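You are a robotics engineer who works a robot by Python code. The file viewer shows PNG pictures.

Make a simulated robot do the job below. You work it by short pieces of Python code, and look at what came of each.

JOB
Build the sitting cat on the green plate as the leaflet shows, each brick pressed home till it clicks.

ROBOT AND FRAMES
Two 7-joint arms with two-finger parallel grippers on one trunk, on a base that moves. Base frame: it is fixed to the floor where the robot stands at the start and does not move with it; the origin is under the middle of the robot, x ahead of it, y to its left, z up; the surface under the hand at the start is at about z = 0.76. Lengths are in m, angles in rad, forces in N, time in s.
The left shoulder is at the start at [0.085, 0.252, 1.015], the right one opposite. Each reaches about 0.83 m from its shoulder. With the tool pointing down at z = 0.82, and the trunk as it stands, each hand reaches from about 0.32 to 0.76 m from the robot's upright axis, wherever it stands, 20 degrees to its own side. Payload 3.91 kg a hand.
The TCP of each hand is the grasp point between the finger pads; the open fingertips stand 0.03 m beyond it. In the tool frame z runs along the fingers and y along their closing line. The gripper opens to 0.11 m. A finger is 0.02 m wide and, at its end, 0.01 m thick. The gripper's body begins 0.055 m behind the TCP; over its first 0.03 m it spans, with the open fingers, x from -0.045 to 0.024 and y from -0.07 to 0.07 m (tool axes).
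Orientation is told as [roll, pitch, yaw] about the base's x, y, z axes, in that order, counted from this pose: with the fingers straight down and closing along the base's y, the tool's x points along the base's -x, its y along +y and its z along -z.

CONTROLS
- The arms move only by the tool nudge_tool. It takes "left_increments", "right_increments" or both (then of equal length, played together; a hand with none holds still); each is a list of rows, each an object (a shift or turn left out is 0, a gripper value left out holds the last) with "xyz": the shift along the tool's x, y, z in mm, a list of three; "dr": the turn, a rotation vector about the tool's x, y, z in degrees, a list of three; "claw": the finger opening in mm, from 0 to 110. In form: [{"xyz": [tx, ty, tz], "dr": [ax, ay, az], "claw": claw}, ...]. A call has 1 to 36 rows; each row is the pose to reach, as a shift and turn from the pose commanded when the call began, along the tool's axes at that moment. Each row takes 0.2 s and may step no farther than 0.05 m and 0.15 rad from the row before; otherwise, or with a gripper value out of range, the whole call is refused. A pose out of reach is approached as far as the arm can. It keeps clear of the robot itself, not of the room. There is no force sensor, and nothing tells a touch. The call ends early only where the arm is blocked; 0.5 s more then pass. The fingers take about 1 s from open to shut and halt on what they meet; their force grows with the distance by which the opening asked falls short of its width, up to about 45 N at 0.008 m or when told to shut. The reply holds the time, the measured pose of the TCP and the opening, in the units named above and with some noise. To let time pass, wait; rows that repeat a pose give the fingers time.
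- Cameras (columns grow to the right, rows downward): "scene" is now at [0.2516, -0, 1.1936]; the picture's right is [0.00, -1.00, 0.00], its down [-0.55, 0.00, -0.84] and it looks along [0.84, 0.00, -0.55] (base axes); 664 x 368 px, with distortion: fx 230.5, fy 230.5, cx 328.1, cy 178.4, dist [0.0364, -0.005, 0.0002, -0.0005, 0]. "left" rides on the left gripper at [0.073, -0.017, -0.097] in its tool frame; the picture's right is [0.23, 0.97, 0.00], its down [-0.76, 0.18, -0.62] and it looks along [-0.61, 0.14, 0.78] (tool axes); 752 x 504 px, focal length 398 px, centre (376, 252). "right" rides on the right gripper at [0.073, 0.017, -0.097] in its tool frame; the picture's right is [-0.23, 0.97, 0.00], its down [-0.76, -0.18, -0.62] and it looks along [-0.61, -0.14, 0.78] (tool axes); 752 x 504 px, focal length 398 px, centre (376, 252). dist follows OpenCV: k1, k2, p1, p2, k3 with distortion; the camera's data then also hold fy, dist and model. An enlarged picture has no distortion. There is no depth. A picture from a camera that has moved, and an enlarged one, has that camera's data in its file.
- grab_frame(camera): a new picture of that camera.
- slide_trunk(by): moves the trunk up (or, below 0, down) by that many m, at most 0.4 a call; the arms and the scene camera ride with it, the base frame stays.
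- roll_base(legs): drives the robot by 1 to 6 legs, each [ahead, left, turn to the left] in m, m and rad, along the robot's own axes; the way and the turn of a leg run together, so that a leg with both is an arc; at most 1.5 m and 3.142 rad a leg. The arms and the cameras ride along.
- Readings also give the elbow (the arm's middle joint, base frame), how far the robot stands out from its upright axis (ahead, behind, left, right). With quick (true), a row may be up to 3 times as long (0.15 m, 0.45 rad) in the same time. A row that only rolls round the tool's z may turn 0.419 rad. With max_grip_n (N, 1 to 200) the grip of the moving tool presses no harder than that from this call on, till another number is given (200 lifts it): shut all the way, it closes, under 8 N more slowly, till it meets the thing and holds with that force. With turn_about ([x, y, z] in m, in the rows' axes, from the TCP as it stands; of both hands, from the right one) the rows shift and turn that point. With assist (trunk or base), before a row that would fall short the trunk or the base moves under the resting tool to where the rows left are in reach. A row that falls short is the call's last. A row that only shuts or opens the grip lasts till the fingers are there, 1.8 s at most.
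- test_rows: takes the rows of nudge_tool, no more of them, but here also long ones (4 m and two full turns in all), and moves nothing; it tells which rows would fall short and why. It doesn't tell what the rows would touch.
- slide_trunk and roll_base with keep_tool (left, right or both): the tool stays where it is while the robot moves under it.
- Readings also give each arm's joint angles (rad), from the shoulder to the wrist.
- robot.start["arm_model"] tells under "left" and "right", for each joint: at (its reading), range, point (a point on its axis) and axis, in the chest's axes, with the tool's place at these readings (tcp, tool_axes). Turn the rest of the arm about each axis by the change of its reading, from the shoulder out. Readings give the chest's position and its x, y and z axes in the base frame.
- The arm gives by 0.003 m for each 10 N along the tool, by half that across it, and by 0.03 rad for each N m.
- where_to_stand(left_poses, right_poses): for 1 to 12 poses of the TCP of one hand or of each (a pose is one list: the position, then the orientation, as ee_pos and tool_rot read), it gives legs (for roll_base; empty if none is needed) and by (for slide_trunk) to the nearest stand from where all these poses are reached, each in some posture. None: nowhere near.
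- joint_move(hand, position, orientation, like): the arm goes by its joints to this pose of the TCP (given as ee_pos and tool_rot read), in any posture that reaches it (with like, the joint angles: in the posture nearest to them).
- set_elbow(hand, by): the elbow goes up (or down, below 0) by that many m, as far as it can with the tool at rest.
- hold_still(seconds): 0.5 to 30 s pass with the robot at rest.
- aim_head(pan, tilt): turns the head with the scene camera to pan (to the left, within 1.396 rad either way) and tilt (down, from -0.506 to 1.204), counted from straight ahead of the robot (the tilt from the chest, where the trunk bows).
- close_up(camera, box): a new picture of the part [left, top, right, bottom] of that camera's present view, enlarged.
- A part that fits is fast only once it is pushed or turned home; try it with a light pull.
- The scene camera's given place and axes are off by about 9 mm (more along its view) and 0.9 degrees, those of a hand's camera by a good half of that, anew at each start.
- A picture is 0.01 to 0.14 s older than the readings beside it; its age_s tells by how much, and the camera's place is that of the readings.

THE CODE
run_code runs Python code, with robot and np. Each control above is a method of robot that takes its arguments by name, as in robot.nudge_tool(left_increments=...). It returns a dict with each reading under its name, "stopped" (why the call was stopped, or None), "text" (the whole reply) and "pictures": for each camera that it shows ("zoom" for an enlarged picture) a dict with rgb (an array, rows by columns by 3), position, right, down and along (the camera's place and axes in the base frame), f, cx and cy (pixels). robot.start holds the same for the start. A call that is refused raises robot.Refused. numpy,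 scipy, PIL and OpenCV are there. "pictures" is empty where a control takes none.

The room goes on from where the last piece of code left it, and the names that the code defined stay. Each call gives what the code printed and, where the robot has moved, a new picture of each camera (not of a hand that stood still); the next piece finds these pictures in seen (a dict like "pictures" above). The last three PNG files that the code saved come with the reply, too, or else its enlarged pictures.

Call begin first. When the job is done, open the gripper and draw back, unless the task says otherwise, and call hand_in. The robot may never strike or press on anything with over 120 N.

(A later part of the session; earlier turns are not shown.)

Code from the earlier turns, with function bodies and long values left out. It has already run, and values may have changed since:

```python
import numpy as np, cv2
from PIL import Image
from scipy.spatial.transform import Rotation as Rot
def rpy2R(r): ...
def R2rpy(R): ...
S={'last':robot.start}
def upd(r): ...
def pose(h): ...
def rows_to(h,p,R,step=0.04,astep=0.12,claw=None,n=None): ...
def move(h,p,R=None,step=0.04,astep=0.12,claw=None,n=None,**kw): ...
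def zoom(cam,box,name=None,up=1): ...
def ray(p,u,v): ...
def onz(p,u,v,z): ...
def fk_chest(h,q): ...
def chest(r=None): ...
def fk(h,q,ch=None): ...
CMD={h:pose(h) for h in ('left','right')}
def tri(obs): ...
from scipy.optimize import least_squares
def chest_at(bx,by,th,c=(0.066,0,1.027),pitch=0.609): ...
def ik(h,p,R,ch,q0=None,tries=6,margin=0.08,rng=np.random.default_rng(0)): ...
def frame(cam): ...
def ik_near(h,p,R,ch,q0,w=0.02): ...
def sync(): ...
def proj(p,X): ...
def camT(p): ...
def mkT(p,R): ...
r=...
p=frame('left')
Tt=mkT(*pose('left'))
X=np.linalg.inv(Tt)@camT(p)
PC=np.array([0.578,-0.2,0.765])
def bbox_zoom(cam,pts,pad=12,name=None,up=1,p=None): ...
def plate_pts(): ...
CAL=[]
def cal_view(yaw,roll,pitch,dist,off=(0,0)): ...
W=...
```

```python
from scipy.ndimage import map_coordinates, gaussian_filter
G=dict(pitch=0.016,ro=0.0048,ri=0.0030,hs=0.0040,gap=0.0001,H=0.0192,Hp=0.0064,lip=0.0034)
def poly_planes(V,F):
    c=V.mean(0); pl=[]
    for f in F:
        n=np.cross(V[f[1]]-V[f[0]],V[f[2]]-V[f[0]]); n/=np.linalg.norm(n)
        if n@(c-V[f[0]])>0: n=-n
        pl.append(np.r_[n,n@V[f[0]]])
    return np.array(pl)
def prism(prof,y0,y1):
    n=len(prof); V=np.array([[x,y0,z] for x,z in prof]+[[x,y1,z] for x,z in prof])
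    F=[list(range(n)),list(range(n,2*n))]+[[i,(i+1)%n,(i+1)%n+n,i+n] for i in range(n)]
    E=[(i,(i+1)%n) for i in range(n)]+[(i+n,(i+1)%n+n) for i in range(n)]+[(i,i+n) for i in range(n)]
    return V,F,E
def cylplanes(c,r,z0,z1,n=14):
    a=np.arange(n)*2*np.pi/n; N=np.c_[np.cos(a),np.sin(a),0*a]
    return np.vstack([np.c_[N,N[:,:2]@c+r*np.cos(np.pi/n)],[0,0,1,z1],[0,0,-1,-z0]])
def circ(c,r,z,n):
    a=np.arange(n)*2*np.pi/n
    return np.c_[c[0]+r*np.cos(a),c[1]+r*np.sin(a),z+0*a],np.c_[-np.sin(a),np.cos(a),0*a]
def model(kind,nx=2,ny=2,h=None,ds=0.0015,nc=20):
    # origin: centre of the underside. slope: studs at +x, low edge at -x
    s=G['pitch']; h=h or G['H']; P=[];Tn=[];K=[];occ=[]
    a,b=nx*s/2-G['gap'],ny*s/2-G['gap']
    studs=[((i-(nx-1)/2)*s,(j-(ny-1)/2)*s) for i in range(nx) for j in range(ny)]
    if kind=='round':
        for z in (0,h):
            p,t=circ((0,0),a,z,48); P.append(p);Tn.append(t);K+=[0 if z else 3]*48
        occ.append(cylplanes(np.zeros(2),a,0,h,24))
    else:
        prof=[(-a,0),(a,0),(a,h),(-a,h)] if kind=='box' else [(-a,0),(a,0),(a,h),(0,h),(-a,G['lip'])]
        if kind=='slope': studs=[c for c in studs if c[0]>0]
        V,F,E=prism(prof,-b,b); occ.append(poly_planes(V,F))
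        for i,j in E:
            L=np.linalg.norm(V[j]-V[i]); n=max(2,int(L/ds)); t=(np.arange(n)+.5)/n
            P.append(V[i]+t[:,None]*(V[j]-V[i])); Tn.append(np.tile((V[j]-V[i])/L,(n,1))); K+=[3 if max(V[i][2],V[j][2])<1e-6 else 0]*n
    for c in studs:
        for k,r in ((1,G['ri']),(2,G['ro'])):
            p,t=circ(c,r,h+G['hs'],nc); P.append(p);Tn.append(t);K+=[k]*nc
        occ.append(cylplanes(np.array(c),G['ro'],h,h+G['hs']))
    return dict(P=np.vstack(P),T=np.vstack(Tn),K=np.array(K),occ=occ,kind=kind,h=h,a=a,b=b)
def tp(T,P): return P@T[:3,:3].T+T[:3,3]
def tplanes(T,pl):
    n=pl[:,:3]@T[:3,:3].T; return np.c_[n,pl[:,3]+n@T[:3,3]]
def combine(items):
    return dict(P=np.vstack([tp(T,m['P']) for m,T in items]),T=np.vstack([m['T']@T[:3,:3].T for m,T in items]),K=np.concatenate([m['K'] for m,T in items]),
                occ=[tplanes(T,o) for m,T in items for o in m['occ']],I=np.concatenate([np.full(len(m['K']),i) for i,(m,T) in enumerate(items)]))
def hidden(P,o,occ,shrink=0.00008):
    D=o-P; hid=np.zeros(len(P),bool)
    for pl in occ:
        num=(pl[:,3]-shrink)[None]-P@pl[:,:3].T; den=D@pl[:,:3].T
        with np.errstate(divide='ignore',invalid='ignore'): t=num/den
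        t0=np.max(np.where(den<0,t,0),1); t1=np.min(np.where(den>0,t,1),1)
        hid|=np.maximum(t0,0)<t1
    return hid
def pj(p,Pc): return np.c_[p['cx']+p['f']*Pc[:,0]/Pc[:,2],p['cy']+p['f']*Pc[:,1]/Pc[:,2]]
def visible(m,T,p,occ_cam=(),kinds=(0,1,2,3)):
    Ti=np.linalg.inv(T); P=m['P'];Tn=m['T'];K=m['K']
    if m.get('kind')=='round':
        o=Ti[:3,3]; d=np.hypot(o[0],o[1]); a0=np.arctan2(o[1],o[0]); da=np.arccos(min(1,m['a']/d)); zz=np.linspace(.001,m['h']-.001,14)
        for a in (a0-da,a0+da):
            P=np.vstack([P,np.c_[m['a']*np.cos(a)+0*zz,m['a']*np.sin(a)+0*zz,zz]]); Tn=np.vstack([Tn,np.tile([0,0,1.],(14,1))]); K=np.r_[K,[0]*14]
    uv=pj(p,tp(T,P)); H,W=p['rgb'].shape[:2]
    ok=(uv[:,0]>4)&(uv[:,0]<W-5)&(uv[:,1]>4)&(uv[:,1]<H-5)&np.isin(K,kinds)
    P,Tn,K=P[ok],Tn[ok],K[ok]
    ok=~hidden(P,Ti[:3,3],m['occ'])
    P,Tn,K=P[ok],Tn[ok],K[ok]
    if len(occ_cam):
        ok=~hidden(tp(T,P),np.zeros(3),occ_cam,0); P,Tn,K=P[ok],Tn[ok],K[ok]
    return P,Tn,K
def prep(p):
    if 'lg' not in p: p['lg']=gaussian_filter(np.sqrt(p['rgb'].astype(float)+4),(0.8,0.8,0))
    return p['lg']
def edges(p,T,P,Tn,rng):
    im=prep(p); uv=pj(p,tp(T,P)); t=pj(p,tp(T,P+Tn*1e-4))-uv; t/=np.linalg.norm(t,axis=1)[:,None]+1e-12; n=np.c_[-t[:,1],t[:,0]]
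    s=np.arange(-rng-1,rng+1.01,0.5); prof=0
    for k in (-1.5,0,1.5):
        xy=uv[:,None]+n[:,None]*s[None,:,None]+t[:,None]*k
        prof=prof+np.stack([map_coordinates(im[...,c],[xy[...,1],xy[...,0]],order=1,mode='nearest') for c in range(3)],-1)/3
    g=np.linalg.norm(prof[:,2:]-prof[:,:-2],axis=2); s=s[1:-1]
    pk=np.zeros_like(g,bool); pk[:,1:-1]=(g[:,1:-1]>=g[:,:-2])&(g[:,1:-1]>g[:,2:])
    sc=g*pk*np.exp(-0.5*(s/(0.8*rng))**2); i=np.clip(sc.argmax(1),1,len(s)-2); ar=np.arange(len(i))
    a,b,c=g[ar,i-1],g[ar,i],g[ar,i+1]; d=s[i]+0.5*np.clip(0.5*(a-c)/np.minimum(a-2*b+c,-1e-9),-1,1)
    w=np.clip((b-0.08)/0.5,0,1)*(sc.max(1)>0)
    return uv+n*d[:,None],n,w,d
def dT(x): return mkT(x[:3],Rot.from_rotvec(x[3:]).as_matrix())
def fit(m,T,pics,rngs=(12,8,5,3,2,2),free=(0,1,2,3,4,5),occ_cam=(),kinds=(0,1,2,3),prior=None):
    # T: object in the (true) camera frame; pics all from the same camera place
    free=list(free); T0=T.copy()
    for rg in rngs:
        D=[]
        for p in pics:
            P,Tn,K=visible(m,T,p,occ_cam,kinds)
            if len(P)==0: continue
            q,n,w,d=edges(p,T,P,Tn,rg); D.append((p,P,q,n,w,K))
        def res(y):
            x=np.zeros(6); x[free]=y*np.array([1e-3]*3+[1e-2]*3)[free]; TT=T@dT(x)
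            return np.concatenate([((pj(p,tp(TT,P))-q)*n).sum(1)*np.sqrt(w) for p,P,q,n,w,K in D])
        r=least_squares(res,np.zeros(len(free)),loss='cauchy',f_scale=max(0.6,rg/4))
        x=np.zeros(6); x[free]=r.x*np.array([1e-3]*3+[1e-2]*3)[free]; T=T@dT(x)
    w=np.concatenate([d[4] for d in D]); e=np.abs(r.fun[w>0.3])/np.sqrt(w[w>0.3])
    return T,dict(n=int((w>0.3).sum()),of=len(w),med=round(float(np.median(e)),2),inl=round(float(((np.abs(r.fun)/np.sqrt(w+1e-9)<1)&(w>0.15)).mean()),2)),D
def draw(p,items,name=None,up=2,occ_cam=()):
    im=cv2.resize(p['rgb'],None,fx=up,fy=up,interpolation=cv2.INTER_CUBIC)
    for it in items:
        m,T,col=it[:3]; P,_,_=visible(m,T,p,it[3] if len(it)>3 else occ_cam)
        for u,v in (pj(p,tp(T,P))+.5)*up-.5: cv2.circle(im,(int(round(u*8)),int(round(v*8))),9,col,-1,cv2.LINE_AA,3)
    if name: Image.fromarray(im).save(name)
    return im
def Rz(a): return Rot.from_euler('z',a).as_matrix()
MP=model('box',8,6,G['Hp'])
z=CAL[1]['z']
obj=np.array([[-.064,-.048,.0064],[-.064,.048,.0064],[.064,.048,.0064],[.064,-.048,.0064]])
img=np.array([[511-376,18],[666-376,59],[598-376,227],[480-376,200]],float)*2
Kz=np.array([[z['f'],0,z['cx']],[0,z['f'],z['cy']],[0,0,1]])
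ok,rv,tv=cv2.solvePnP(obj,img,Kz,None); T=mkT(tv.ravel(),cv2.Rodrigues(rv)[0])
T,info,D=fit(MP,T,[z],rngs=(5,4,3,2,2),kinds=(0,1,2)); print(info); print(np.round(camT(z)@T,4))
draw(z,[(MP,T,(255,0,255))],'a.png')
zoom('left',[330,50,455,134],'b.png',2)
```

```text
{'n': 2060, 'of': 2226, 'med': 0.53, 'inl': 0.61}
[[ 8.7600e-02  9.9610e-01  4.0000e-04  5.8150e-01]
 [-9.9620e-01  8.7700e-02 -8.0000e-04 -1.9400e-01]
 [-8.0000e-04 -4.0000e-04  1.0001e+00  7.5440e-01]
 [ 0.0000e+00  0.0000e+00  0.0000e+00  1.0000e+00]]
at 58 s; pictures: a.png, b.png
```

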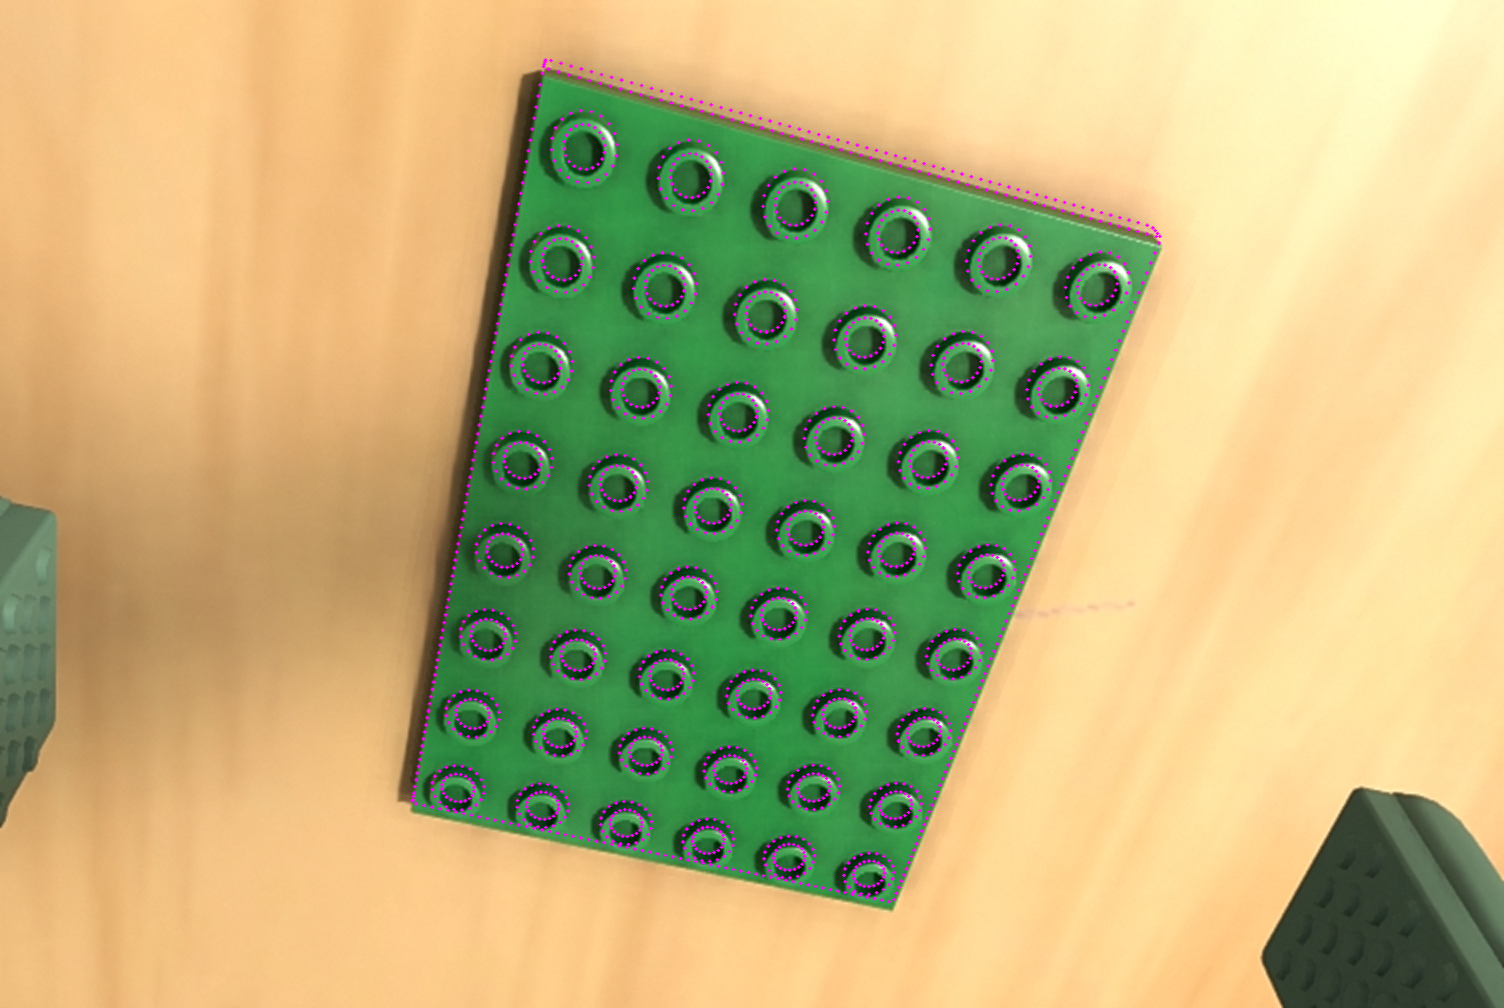

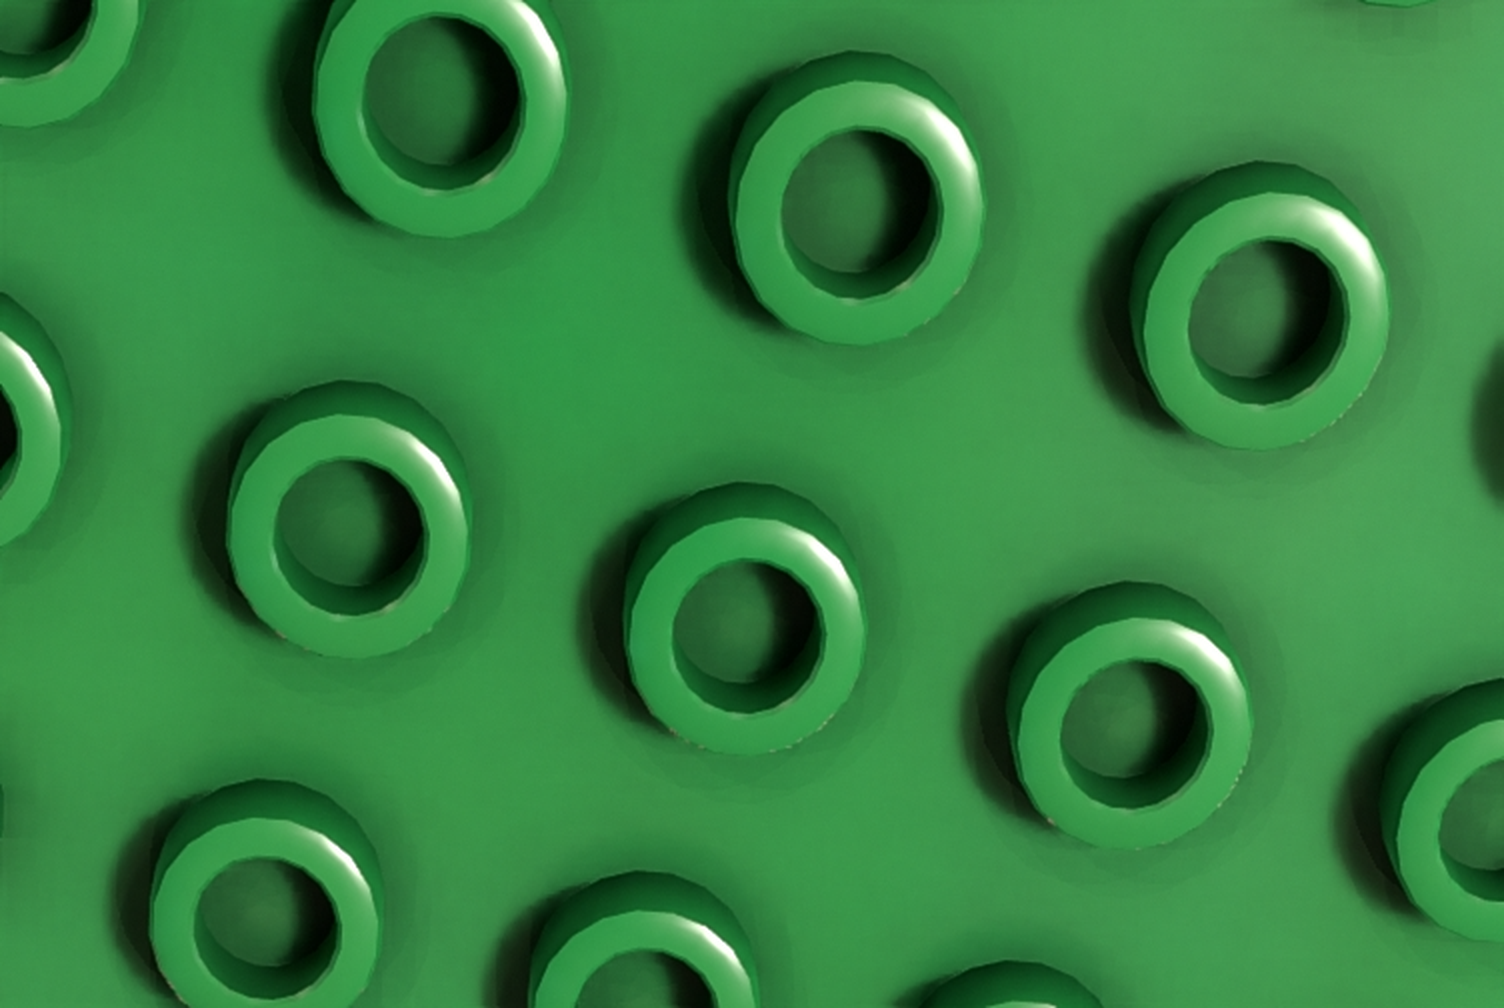

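```python
def edges(p,T,P,Tn,rng,K=None):
    im=prep(p); uv=pj(p,tp(T,P)); t=pj(p,tp(T,P+Tn*1e-4))-uv; t/=np.linalg.norm(t,axis=1)[:,None]+1e-12; n=np.c_[-t[:,1],t[:,0]]
    out=pj(p,tp(T,P+np.cross(Tn,[0,0,1.])*1e-4))-uv; sg=np.sign((out*n).sum(1))   # +1: n points outward of the circle
    s=np.arange(-rng-1,rng+1.01,0.5); prof=0
    for k in (-1.5,0,1.5):
        xy=uv[:,None]+n[:,None]*s[None,:,None]+t[:,None]*k
        prof=prof+np.stack([map_coordinates(im[...,c],[xy[...,1],xy[...,0]],order=1,mode='nearest') for c in range(3)],-1)/3
    df=prof[:,2:]-prof[:,:-2]; g=np.linalg.norm(df,axis=2); s=s[1:-1]
    lum=df.sum(2)*sg[:,None]
    g=np.where(((K==1)[:,None]&(lum<0))|((K==2)[:,None]&(lum>0)),0,g)
    pk=np.zeros_like(g,bool); pk[:,1:-1]=(g[:,1:-1]>=g[:,:-2])&(g[:,1:-1]>g[:,2:])
    sc=g*pk*np.exp(-0.5*(s/(0.8*rng))**2); i=np.clip(sc.argmax(1),1,len(s)-2); ar=np.arange(len(i))
    a,b,c=g[ar,i-1],g[ar,i],g[ar,i+1]; d=s[i]+0.5*np.clip(0.5*(a-c)/np.minimum(a-2*b+c,-1e-9),-1,1)
    w=np.clip((b-0.08)/0.5,0,1)*(sc.max(1)>0)
    return uv+n*d[:,None],n,w,d
def fit(m,T,pics,rngs=(12,8,5,3,2,2),free=(0,1,2,3,4,5),occ_cam=(),kinds=(0,1,2,3)):
    free=list(free); sc_=np.array([1e-3]*3+[1e-2]*3)[free]
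    for rg in rngs:
        D=[]
        for p in pics:
            P,Tn,K=visible(m,T,p,occ_cam,kinds)
            if len(P)==0: continue
            q,n,w,d=edges(p,T,P,Tn,rg,K); D.append((p,P,q,n,w,K))
        def res(y):
            x=np.zeros(6); x[free]=y*sc_; TT=T@dT(x)
            return np.concatenate([((pj(p,tp(TT,P))-q)*n).sum(1)*np.sqrt(w) for p,P,q,n,w,K in D])
        r=least_squares(res,np.zeros(len(free)),loss='cauchy',f_scale=max(0.6,rg/4))
        x=np.zeros(6); x[free]=r.x*sc_; T=T@dT(x)
    w=np.concatenate([d[4] for d in D]); e=np.abs(r.fun[w>0.3])/np.sqrt(w[w>0.3])
    return T,dict(n=int((w>0.3).sum()),of=len(w),med=round(float(np.median(e)),2),inl=round(float(((np.abs(r.fun)/np.sqrt(w+1e-9)<1)&(w>0.15)).mean()),2)),D
G.update(ro=0.00465,ri=0.0029,hs=0.0044); MP=model('box',8,6,G['Hp'])
T=mkT(tv.ravel(),cv2.Rodrigues(rv)[0])
T,info,D=fit(MP,T,[z],rngs=(6,4,3,2,2),kinds=(0,1,2)); print(info)
TW=camT(z)@T
for c in CAL:
    T=np.linalg.inv(camT(c['z']))@TW
    T,_,_=fit(MP,T,[c['z']],rngs=(25,15,8),kinds=(0,),free=(0,1,2,5))
    T,info,D=fit(MP,T,[c['z']],rngs=(8,5,3,2,2),kinds=(0,1,2)); c['Tp']=T; c['D']=D
    W_=camT(c['z'])@T; print(info,np.round(W_[:3,3],4),np.round(Rot.from_matrix(W_[:3,:3]).as_euler('xyz'),4))
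W=np.vstack([np.hstack([draw(CAL[i*2+j]['z'],[(MP,CAL[i*2+j]['Tp'],(255,0,255))],up=1) for j in range(2)]) for i in (0,3)])
Image.fromarray(W).save('a.png')
```

```text
{'n': 2183, 'of': 2227, 'med': 0.15, 'inl': 0.94}
{'n': 2134, 'of': 2203, 'med': 0.16, 'inl': 0.94} [ 0.5808 -0.1925  0.7577] [-4.1000e-03 -1.3000e-03 -1.4822e+00]
{'n': 2183, 'of': 2227, 'med': 0.15, 'inl': 0.94} [ 0.5815 -0.1944  0.7567] [-0.0039 -0.0021 -1.484 ]
{'n': 2104, 'of': 2196, 'med': 0.19, 'inl': 0.92} [ 0.5824 -0.1938  0.7553] [-3.0000e-03  1.2000e-03 -1.4833e+00]
{'n': 2186, 'of': 2225, 'med': 0.17, 'inl': 0.95} [ 0.5793 -0.1939  0.7557] [-0.0056  0.     -1.4831]
{'n': 2107, 'of': 2228, 'med': 0.19, 'inl': 0.91} [ 0.5817 -0.1926  0.7577] [-1.9000e-03  1.1000e-03 -1.4827e+00]
{'n': 2158, 'of': 2200, 'med': 0.18, 'inl': 0.94} [ 0.5825 -0.1955  0.7569] [-1.2000e-03  1.1000e-03 -1.4824e+00]
{'n': 2030, 'of': 2210, 'med': 0.18, 'inl': 0.85} [ 0.5806 -0.1908  0.757 ] [-2.9000e-03  1.3000e-03 -1.4825e+00]
{'n': 1471, 'of': 2224, 'med': 0.57, 'inl': 0.48} [ 0.5801 -0.1908  0.7544] [ 0.0115 -0.0127 -1.4851]
{'n': 1860, 'of': 2224, 'med': 0.19, 'inl': 0.74} [ 0.5794 -0.1907  0.7569] [-2.8000e-03 -1.2000e-03 -1.4823e+00]
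{'n': 2155, 'of': 2213, 'med': 0.18, 'inl': 0.93} [ 0.582  -0.194   0.7571] [-0.0039  0.0039 -1.4816]
{'n': 2093, 'of': 2179, 'med': 0.16, 'inl': 0.94} [ 0.582  -0.1932  0.756 ] [-2.3000e-03  1.1000e-03 -1.4828e+00]
at 58 s; pictures: a.png
```

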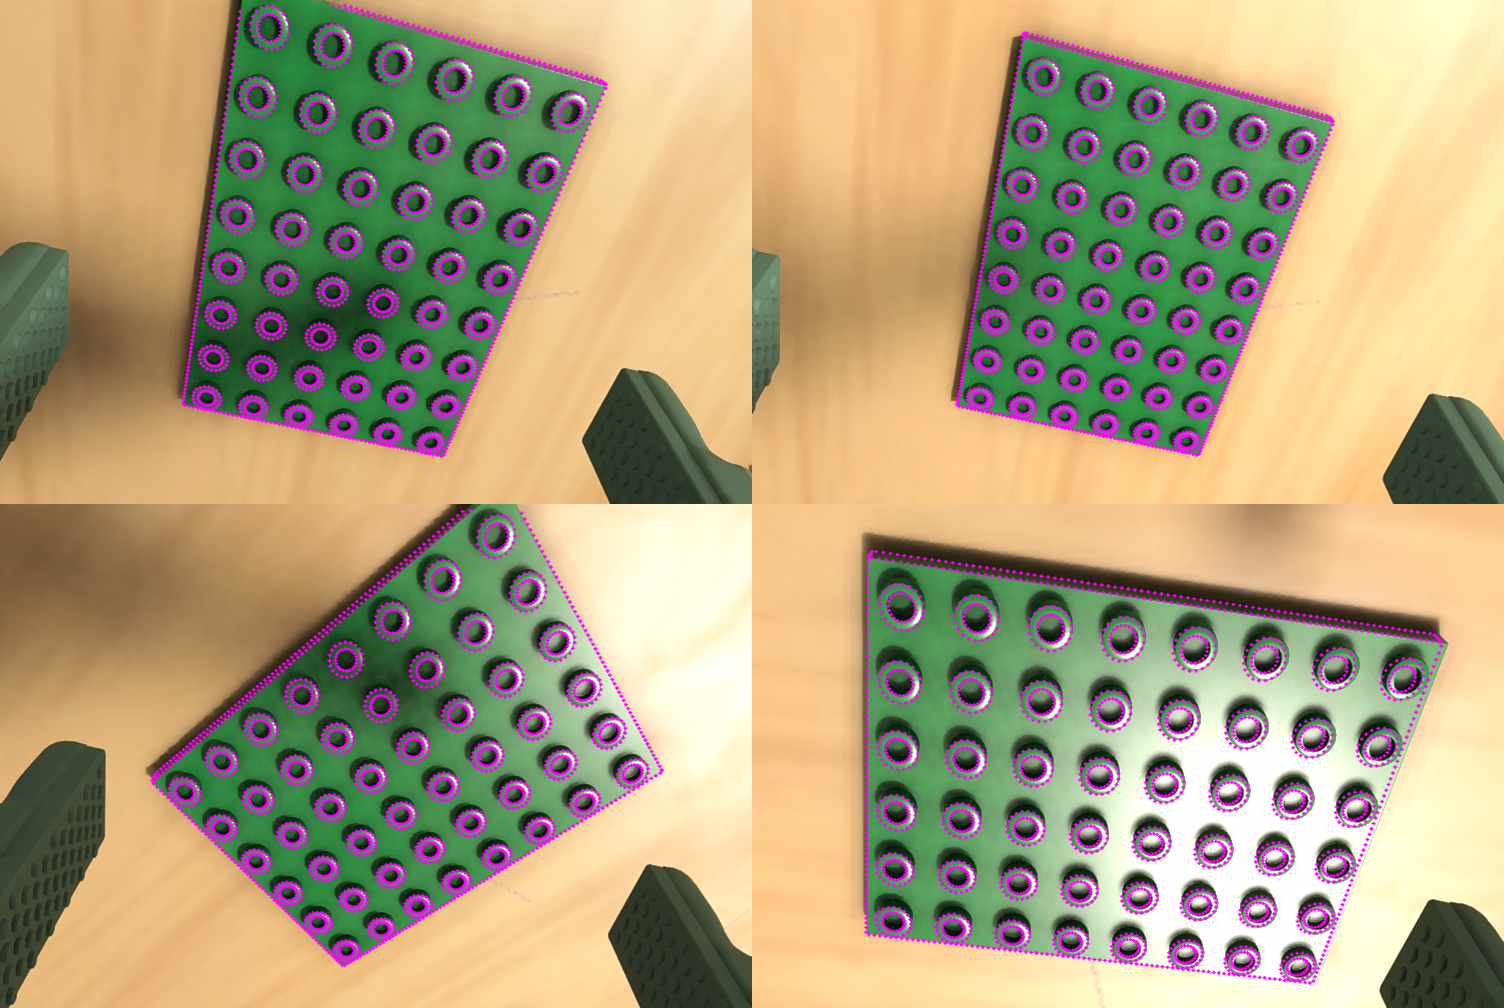

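```python
use=[c for i,c in enumerate(CAL) if i!=7]
XN=np.mean([np.linalg.inv(c['T'])@camT(c['z']) for c in CAL],0); XN[:3,:3]=Rot.from_matrix(XN[:3,:3]).as_matrix()
print(np.round(XN,4))
for c in CAL:
    x=np.linalg.inv(XN)@np.linalg.inv(c['T'])@camT(c['z']); print(np.round(x[:3,3]*1000,1),np.round(Rot.from_matrix(x[:3,:3]).as_rotvec()*1000,1))
def he(base,fs=True):
    def res(y):
        X=dT(y[:6]); Wp=mkT(y[6:9],Rot.from_euler('xyz',y[9:12]).as_matrix()); out=[]
        for c in use:
            Tp=c['Tp'].copy(); Tp[:3,3]*=y[12] if fs else 1
            E=np.linalg.inv(Wp)@base(c)@X@Tp
            out.append(np.r_[E[:3,3]*1000,Rot.from_matrix(E[:3,:3]).as_rotvec()*200])
        return np.concatenate(out)
    r=least_squares(res,np.r_[np.zeros(6),0.581,-0.193,0.757,0,0,-1.483,1.0]); 
    cov=np.linalg.pinv(r.jac.T@r.jac)*np.mean(r.fun**2)*60/47
    print(np.round(r.x,4),'\n sd',np.round(np.sqrt(np.diag(cov)),4),'\n rms',np.round(np.sqrt((r.fun.reshape(-1,6)**2).mean(0)),2)); return r
ra=he(lambda c:camT(c['z'])); rb=he(lambda c:c['T']@XN)
ra=he(lambda c:camT(c['z']),False); rb=he(lambda c:c['T']@XN,False)
print(np.round(ra.fun.reshape(-1,6),2)); print(np.round(rb.fun.reshape(-1,6),2))
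```

```text
[[ 2.262e-01 -7.618e-01 -6.071e-01  7.270e-02]
 [ 9.741e-01  1.769e-01  1.411e-01 -1.700e-02]
 [-1.000e-04 -6.232e-01  7.820e-01 -9.660e-02]
 [ 0.000e+00  0.000e+00  0.000e+00  1.000e+00]]
[-0.6 -0.4 -2.4] [-3.4 -0.  -1.8]
[-0.1 -0.   0.1] [-4.  -0.3  0.1]
[-1.1 -1.1  0.4] [ 0.2 -0.2 -0.7]
[-0.7 -0.1  0. ] [ 0.6 -1.6 -1.2]
[ 0.7 -1.5 -0.2] [-0.3 -1.5 -0.1]
[ 0.3 -0.1 -0.7] [-1.1 -0.2  0.9]
[ 0.6  0.9 -0.4] [1.5 1.8 1.3]
[0.  0.5 0.7] [0.3 0.5 2.2]
[-0.3  0.4  0.2] [0.5 1.3 0.4]
[0.3 2.7 1.3] [ 4.5 -0.2 -0.7]
[ 1.  -1.3  1. ] [ 1.2  0.4 -0.5]
[-4.4000e-03  1.3000e-03 -1.0000e-03  2.0000e-04  3.4000e-03 -1.7000e-03
  5.7810e-01 -1.9450e-01  7.5910e-01 -1.9000e-03  1.2000e-03 -1.4792e+00
  9.9650e-01] 
 sd [0.0008 0.001  0.0018 0.002  0.0035 0.0043 0.0004 0.0004 0.0011 0.002
 0.002  0.0052 0.0065] 
 rms [0.62 0.73 0.58 0.25 0.32 0.11]
[-4.6000e-03  1.1000e-03 -2.0000e-03 -2.2000e-03  2.7000e-03  4.0000e-04
  5.7800e-01 -1.9470e-01  7.5930e-01 -0.0000e+00 -6.0000e-04 -1.4814e+00
  9.9910e-01] 
 sd [0.0007 0.0008 0.0016 0.0017 0.0031 0.0038 0.0004 0.0004 0.001  0.0017
 0.0017 0.0045 0.0056] 
 rms [0.37 0.74 0.56 0.2  0.15 0.12]
[-4.4000e-03  1.4000e-03 -1.9000e-03  2.0000e-04  3.4000e-03 -1.7000e-03
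  5.7810e-01 -1.9440e-01  7.5900e-01 -1.9000e-03  1.2000e-03 -1.4792e+00
  1.0000e+00] 
 sd [0.0008 0.0009 0.0009 0.002  0.0035 0.0044 0.0004 0.0004 0.0011 0.002
 0.002  0.0053 0.    ] 
 rms [0.64 0.73 0.57 0.25 0.32 0.11]
[-4.6000e-03  1.1000e-03 -2.2000e-03 -2.2000e-03  2.7000e-03  4.0000e-04
  5.7810e-01 -1.9470e-01  7.5930e-01  0.0000e+00 -7.0000e-04 -1.4814e+00
  1.0000e+00] 
 sd [0.0007 0.0008 0.0008 0.0017 0.0031 0.0038 0.0004 0.0004 0.001  0.0017
 0.0017 0.0045 0.    ] 
 rms [0.36 0.74 0.56 0.2  0.15 0.12]
[[-0.88 -0.86  0.98 -0.15 -0.38  0.11]
 [ 1.01 -0.09  0.02 -0.1  -0.53 -0.25]
 [-0.16  0.66 -1.23 -0.14  0.12 -0.07]
 [ 0.31 -1.65 -0.14 -0.45  0.06 -0.13]
 [-0.67 -0.38  0.01  0.3  -0.08  0.01]
 [-0.05  0.86  0.22  0.45 -0.1   0.07]
 [-0.51  0.41  0.29 -0.03  0.31  0.04]
 [-0.17  0.54  0.25 -0.14 -0.16  0.09]
 [ 1.17  0.24  0.27  0.03  0.66  0.14]
 [-0.05  0.27 -0.66  0.23  0.11 -0.01]]
[[-0.1   0.08 -0.93 -0.21  0.28 -0.15]
 [-0.1  -0.21 -0.3  -0.39  0.2  -0.17]
 [-0.3   1.89 -0.07 -0.01  0.07  0.01]
 [ 0.13 -0.43 -0.26 -0.14 -0.11  0.03]
 [ 0.51 -0.68  0.74  0.4   0.04  0.14]
 [-0.14  0.38 -0.33  0.04  0.01  0.26]
 [ 0.18 -0.31 -0.49  0.02 -0.03  0.03]
 [-0.18  0.46  0.31  0.01 -0.04  0.  ]
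 [-0.66 -0.45  0.36  0.12 -0.24 -0.03]
 [ 0.65 -0.71  0.97  0.16 -0.18 -0.12]]
at 58 s; pictures: none, as the robot has not moved
```

```python
XC=XN@dT(rb.x[:6]); print(np.round(XC,4))
ZT=0.7595
WP=mkT([0.5781,-0.1947,ZT],Rz(-1.4814))
def grip(mm,n=1,h='left',**kw):
    r=upd(robot.nudge_tool(**{h+'_increments':[{'claw':float(mm)}]*n},**kw)); print('grip',r[h+'_grip_width']); return r
def tool2px(p,P): return pj(p,tp(np.linalg.inv(XC),np.atleast_2d(P)))
r=move('left',[0.52,-0.05,0.87],rpy2R([0,0,-1.48]))
grip(32,3)
z1=zoom('left',[270,110,490,257]); 
im=cv2.resize(z1['rgb'],None,fx=2,fy=2,interpolation=cv2.INTER_CUBIC)
w=S['last']['left_grip_width']/2
for sy in (-1,1):
    for x in (-.01,.01):
        for y in (w,w+.01):
            for zz in (0.03,0.02,0.0):
                u,v=tool2px(z1,[x,sy*y,zz])[0]*2; cv2.circle(im,(int(u),int(v)),3,(255,0,0) if zz==.03 else (255,255,0),-1)
Image.fromarray(im).save('a.png')
grip(0,3)
z2=zoom('left',[270,110,490,257],'b.png',2)
r=upd(robot.aim_head(pan=0.9,tilt=0.8))
bbox_zoom('scene',np.array([[0.5,-0.03,0.83],[0.54,-0.07,0.93]]),pad=20,name='c.png',up=2)
```

```text
[[ 0.2276 -0.7605 -0.6081  0.0721]
 [ 0.9737  0.1762  0.1441 -0.0216]
 [-0.0025 -0.6249  0.7807 -0.099 ]
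 [ 0.      0.      0.      1.    ]]
left at [ 0.5219 -0.0486  0.8684] rpy [0.003, -0.004, -1.479] err mm [ 1.9  1.4 -1.6] grip 0.11
grip 0.0316
grip 0.0
at 63 s; pictures: scene, left, a.png, b.png, c.png
```

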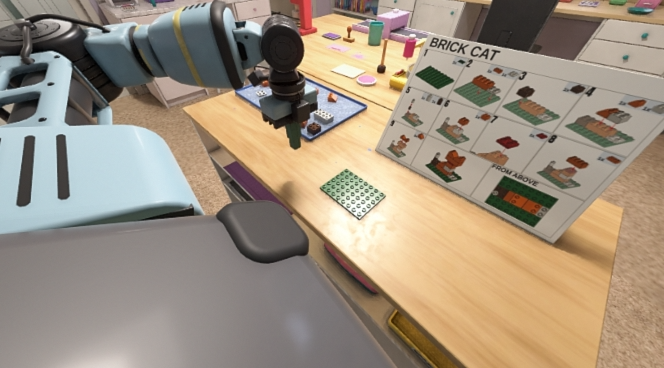

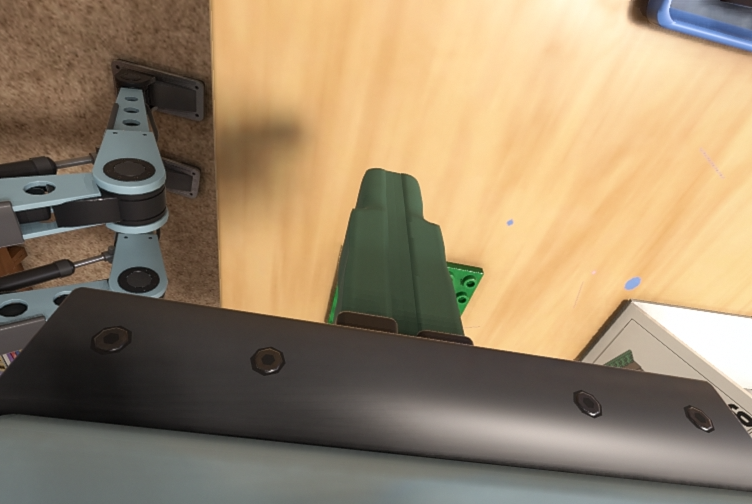

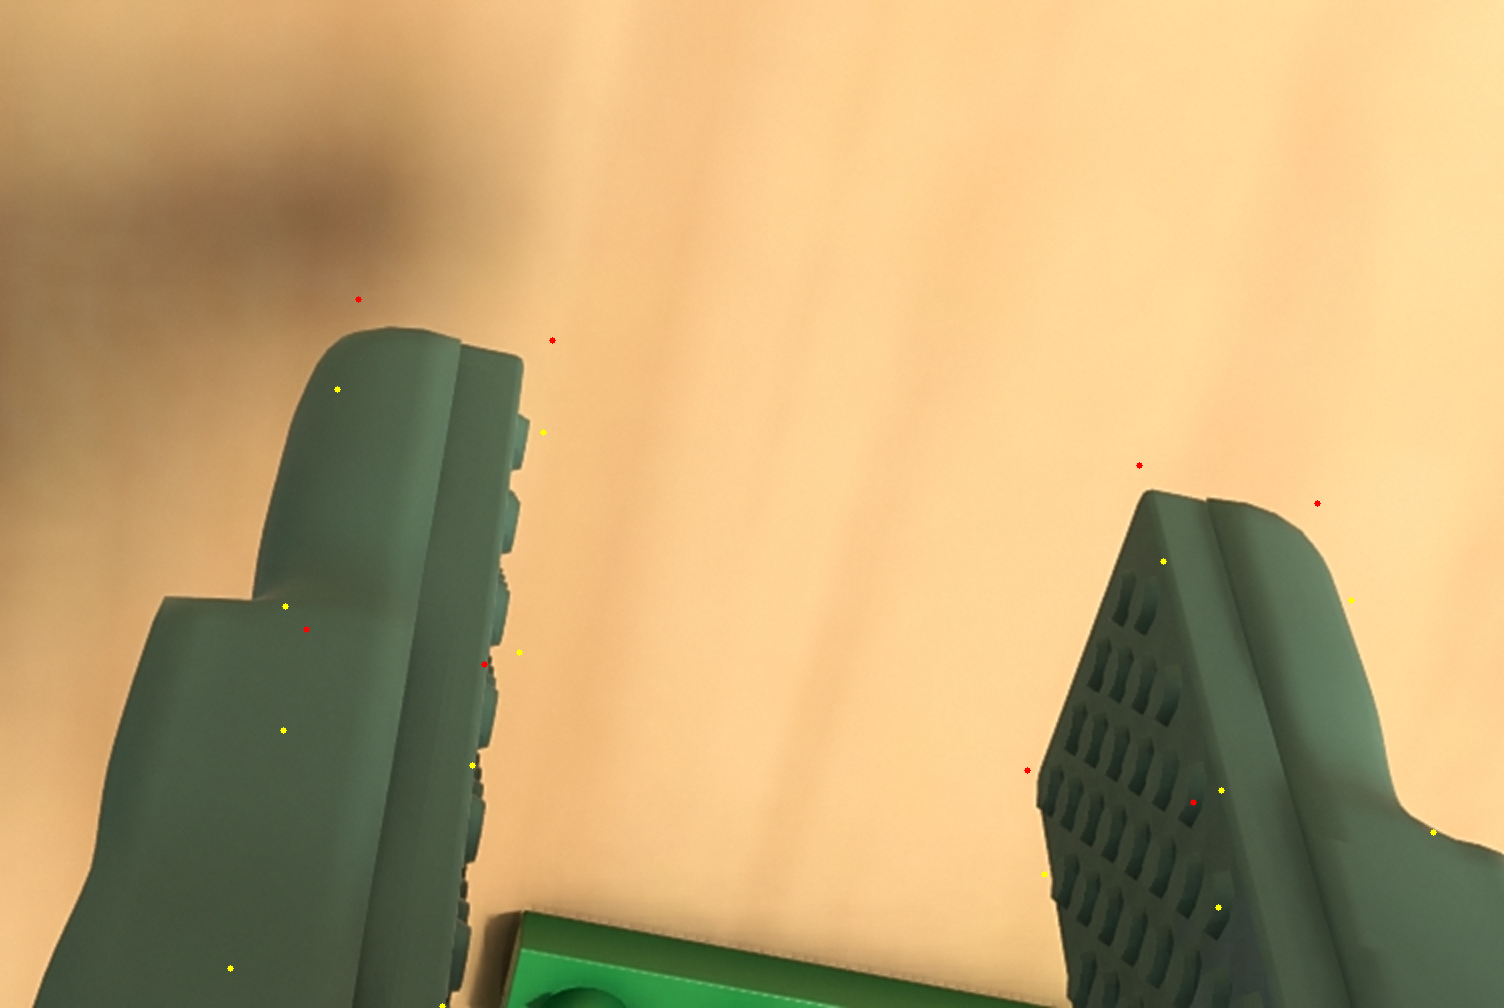

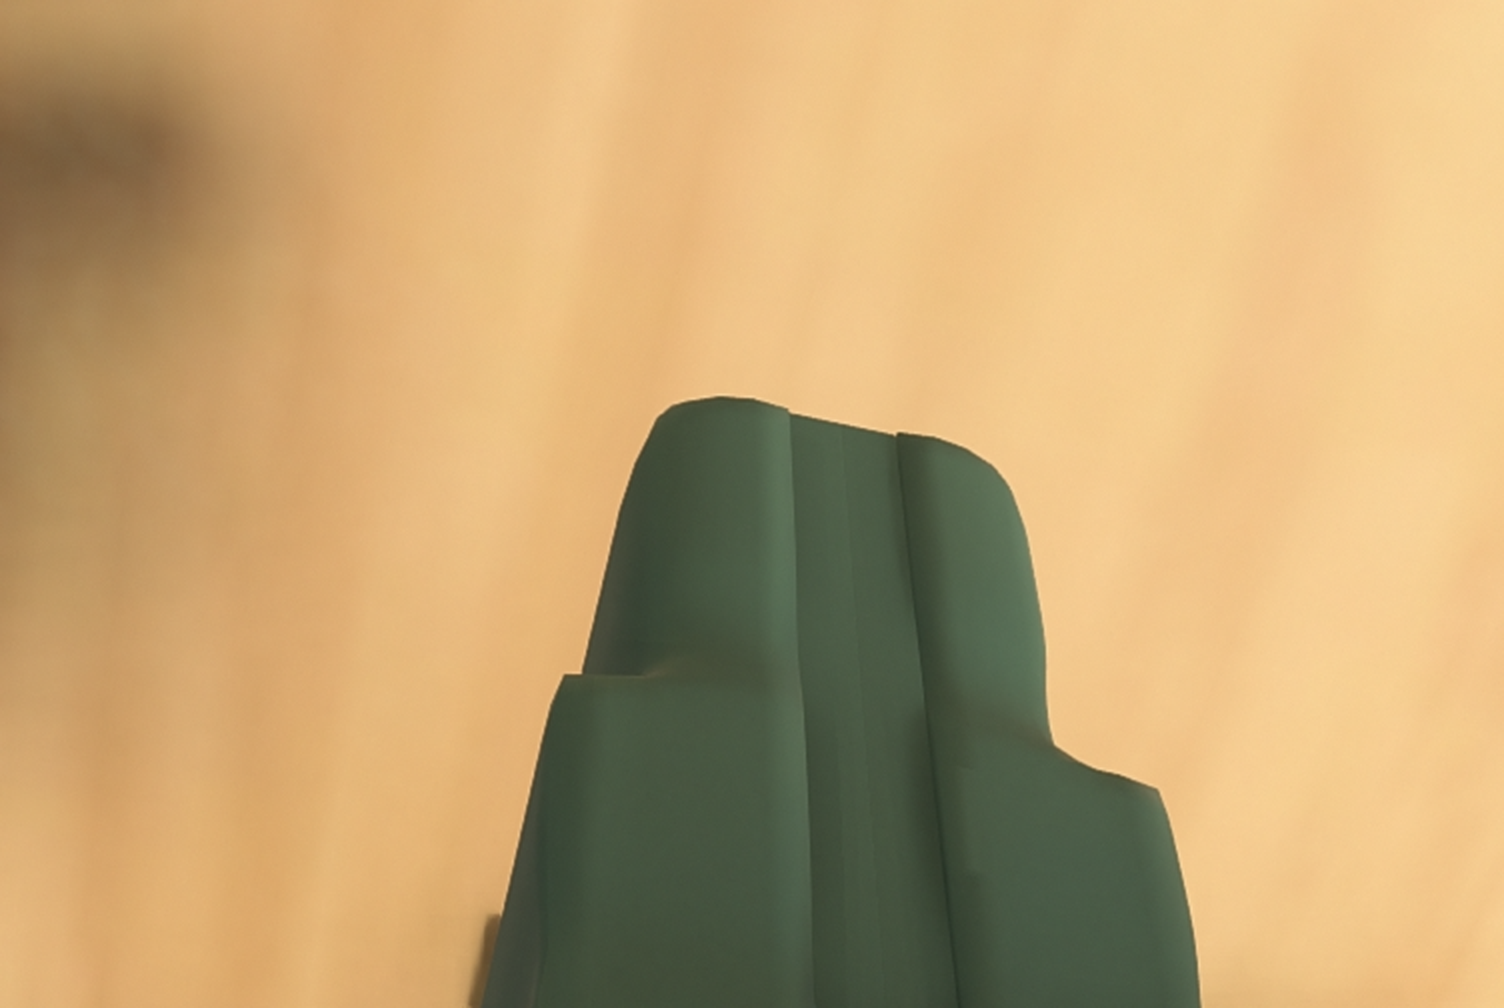

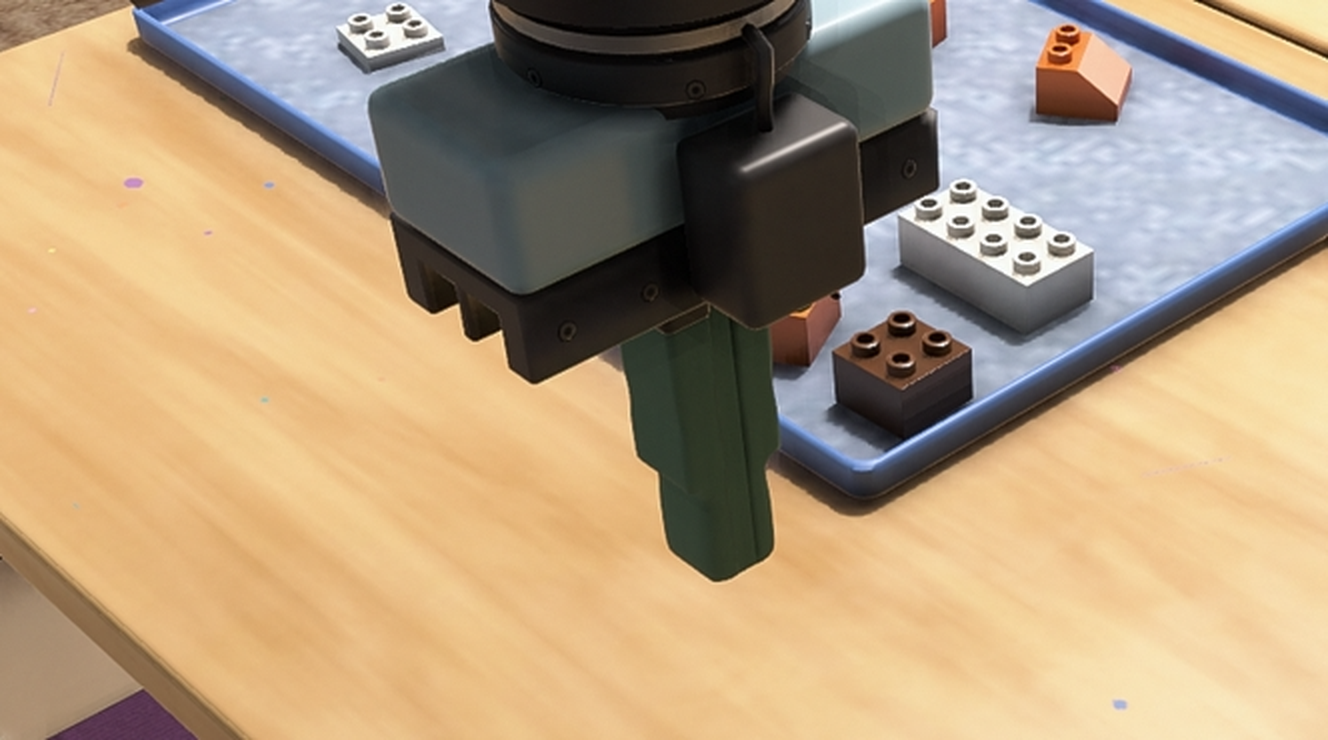

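```python
def boxpl(lo,hi):
    return np.array([[1,0,0,hi[0]],[0,1,0,hi[1]],[0,0,1,hi[2]],[-1,0,0,-lo[0]],[0,-1,0,-lo[1]],[0,0,-1,-lo[2]]],float)
XCi=np.linalg.inv(XC)
def hand_occ(w=None):
    w=(S['last']['left_grip_width'] if w is None else w)/2; B=[]
    for s in (-1,1):
        for x,t,z0,z1 in ((0.011,0.0115,0.0,0.0305),(0.0135,0.019,-0.06,0.007)):
            ys=sorted([s*(w-0.0008),s*(w+t)]); B.append(boxpl([-x,ys[0],z0],[x,ys[1],z1]))
    B.append(boxpl([-0.05,-0.09,-0.075],[0.026,0.09,-0.052]))
    return [tplanes(XCi,b) for b in B]
def Ttool(): return mkT(*pose('left'))
def czoom(Pc,pad=8,name=None,up=1,cam='left',minw=126):
    # zoom on camera-frame points
    Pc=Pc[Pc[:,2]>0.02]; uv=pj(dict(f=397.7,cx=376,cy=252),Pc); l,t=np.maximum(uv.min(0)-pad,0); r_,b=np.minimum(uv.max(0)+pad,[752,504])
    if r_-l<minw: c=(l+r_)/2; l,r_=max(0,c-minw/2),min(752,c+minw/2)
    return zoom(cam,[l,t,r_,b],name,up)
BUILT=[(MP,np.eye(4))]
def see_plate(extra_occ=(),coarse=True,m=None):
    m=m or combine(BUILT); T=XCi@np.linalg.inv(Ttool())@WP
    z=czoom(tp(T,m['P'][::7])); oc=hand_occ()+list(extra_occ)
    if coarse: T,_,_=fit(m,T,[z],rngs=(14,8),kinds=(0,1),free=(0,1,2,5),occ_cam=oc)
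    T,info,_=fit(m,T,[z],rngs=(6,4,3,2,2),kinds=(0,1,2),occ_cam=oc)
    return T,info,z
def show(T): return np.round(T[:3,3]*1000,2).tolist(),np.round(np.degrees(Rot.from_matrix(T[:3,:3]).as_euler('xyz')),2).tolist()
def nudge(dw=(0,0,0),drw=(0,0,0),n=1,hold=0,**kw):
    # world-frame increment of the commanded pose
    p,R=CMD['left']; R2=Rot.from_rotvec(drw).as_matrix()@R
    rows=rows_to('left',p+np.array(dw),R2,n=n); rows+=[rows[-1]]*hold
    r=upd(robot.nudge_tool(left_increments=rows,**kw)); CMD['left']=(p+np.array(dw),R2); return r
grip(32,3)
Rw=rpy2R([0,0,-1.4814])
move('left',[0.578,-0.195,0.87],Rw); move('left',[0.578,-0.195,0.83],Rw,step=0.01)
def rep(tag):
    T,info,z=see_plate(); Tv=WP@np.linalg.inv(XC@T)
    print(tag,'cmd',np.round(CMD['left'][0]*1000,1),'read',np.round(pose('left')[0]*1000,1),'vis',np.round(Tv[:3,3]*1000,2),np.round(np.degrees(R2rpy(Tv[:3,:3])),2),info['inl'],S['last']['time_s'])
    return T,z
T,z=rep('0'); draw(z,[(MP,T,(255,0,255))],'a.png',occ_cam=hand_occ())
for d in [(1,0,0)]*3+[(-1,0,0)]*3+[(0,1,0)]*3+[(0,-1,0)]*3+[(0,0,-2)]*4:
    nudge(np.array(d)*1e-3); rep(str(d))
```

```text
grip 0.0319
left at [ 0.5787 -0.1953  0.8696] rpy [-0.002, 0.002, -1.479] err mm [ 0.7 -0.3 -0.4] grip 0.0319
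left at [ 0.5786 -0.1966  0.8288] rpy [-0.002, 0.0, -1.48] err mm [ 0.6 -1.6 -1.2] grip 0.0319
0 cmd [ 578. -195.  830.] read [ 578.6 -196.6  828.8] vis [ 578.82 -196.09  828.77] [-5.000e-02  8.000e-02 -8.474e+01] 0.92 66.6
(1, 0, 0) cmd [ 579. -195.  830.] read [ 580.6 -196.1  829. ] vis [ 580.21 -195.72  830.1 ] [ 0.000e+00  7.000e-02 -8.476e+01] 0.93 67.1
(1, 0, 0) cmd [ 580. -195.  830.] read [ 581.1 -196.1  829.6] vis [ 580.92 -196.35  830.04] [-4.000e-02  8.000e-02 -8.477e+01] 0.92 67.6
(1, 0, 0) cmd [ 581. -195.  830.] read [ 582.9 -196.2  830.5] vis [ 582.31 -196.19  829.97] [-8.00e-02  7.00e-02 -8.48e+01] 0.92 68.1
(-1, 0, 0) cmd [ 580. -195.  830.] read [ 582.6 -195.5  828.6] vis [ 581.55 -195.66  828.91] [-6.000e-02  8.000e-02 -8.476e+01] 0.92 68.6
(-1, 0, 0) cmd [ 579. -195.  830.] read [ 580.7 -196.7  830.2] vis [ 580.95 -196.38  830.05] [-2.000e-02  7.000e-02 -8.474e+01] 0.92 69.1
(-1, 0, 0) cmd [ 578. -195.  830.] read [ 578.8 -196.2  830.1] vis [ 579.79 -195.58  829.43] [-3.000e-02  6.000e-02 -8.475e+01] 0.92 69.7
(0, 1, 0) cmd [ 578. -194.  830.] read [ 578.7 -196.1  830.1] vis [ 579.64 -195.48  829.48] [-4.000e-02  8.000e-02 -8.476e+01] 0.91 69.9
(0, 1, 0) cmd [ 578. -193.  830.] read [ 579.7 -194.1  829.2] vis [ 579.41 -194.03  829.41] [-5.000e-02  7.000e-02 -8.478e+01] 0.93 70.3
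(0, 1, 0) cmd [ 578. -192.  830.] read [ 579.1 -193.1  828.2] vis [ 579.14 -192.91  828.59] [-5.000e-02  8.000e-02 -8.476e+01] 0.91 71.0
(0, -1, 0) cmd [ 578. -193.  830.] read [ 578.4 -194.3  828.6] vis [ 578.88 -193.75  828.91] [-4.000e-02  7.000e-02 -8.475e+01] 0.92 71.5
(0, -1, 0) cmd [ 578. -194.  830.] read [ 578.4 -194.3  828.7] vis [ 578.92 -193.75  828.97] [-3.000e-02  7.000e-02 -8.476e+01] 0.92 71.8
(0, -1, 0) cmd [ 578. -195.  830.] read [ 579.1 -194.4  830. ] vis [ 579.17 -195.13  829.07] [-2.000e-02  7.000e-02 -8.474e+01] 0.92 72.2
(0, 0, -2) cmd [ 578. -195.  828.] read [ 578.2 -195.8  827.8] vis [ 579.08 -195.28  827.46] [-1.000e-02  7.000e-02 -8.474e+01] 0.92 72.8
(0, 0, -2) cmd [ 578. -195.  826.] read [ 580.  -195.4  824.7] vis [ 579.74 -195.91  825.06] [-6.000e-02  7.000e-02 -8.475e+01] 0.93 73.3
(0, 0, -2) cmd [ 578. -195.  824.] read [ 579.5 -196.1  822.4] vis [ 579.93 -195.9   823.09] [-3.000e-02  6.000e-02 -8.475e+01] 0.92 73.8
(0, 0, -2) cmd [ 578. -195.  822.] read [ 579.2 -195.9  822.4] vis [ 579.9  -195.93  821.6 ] [-4.000e-02  7.000e-02 -8.476e+01] 0.93 74.4
at 74 s; pictures: scene, left, a.png
```

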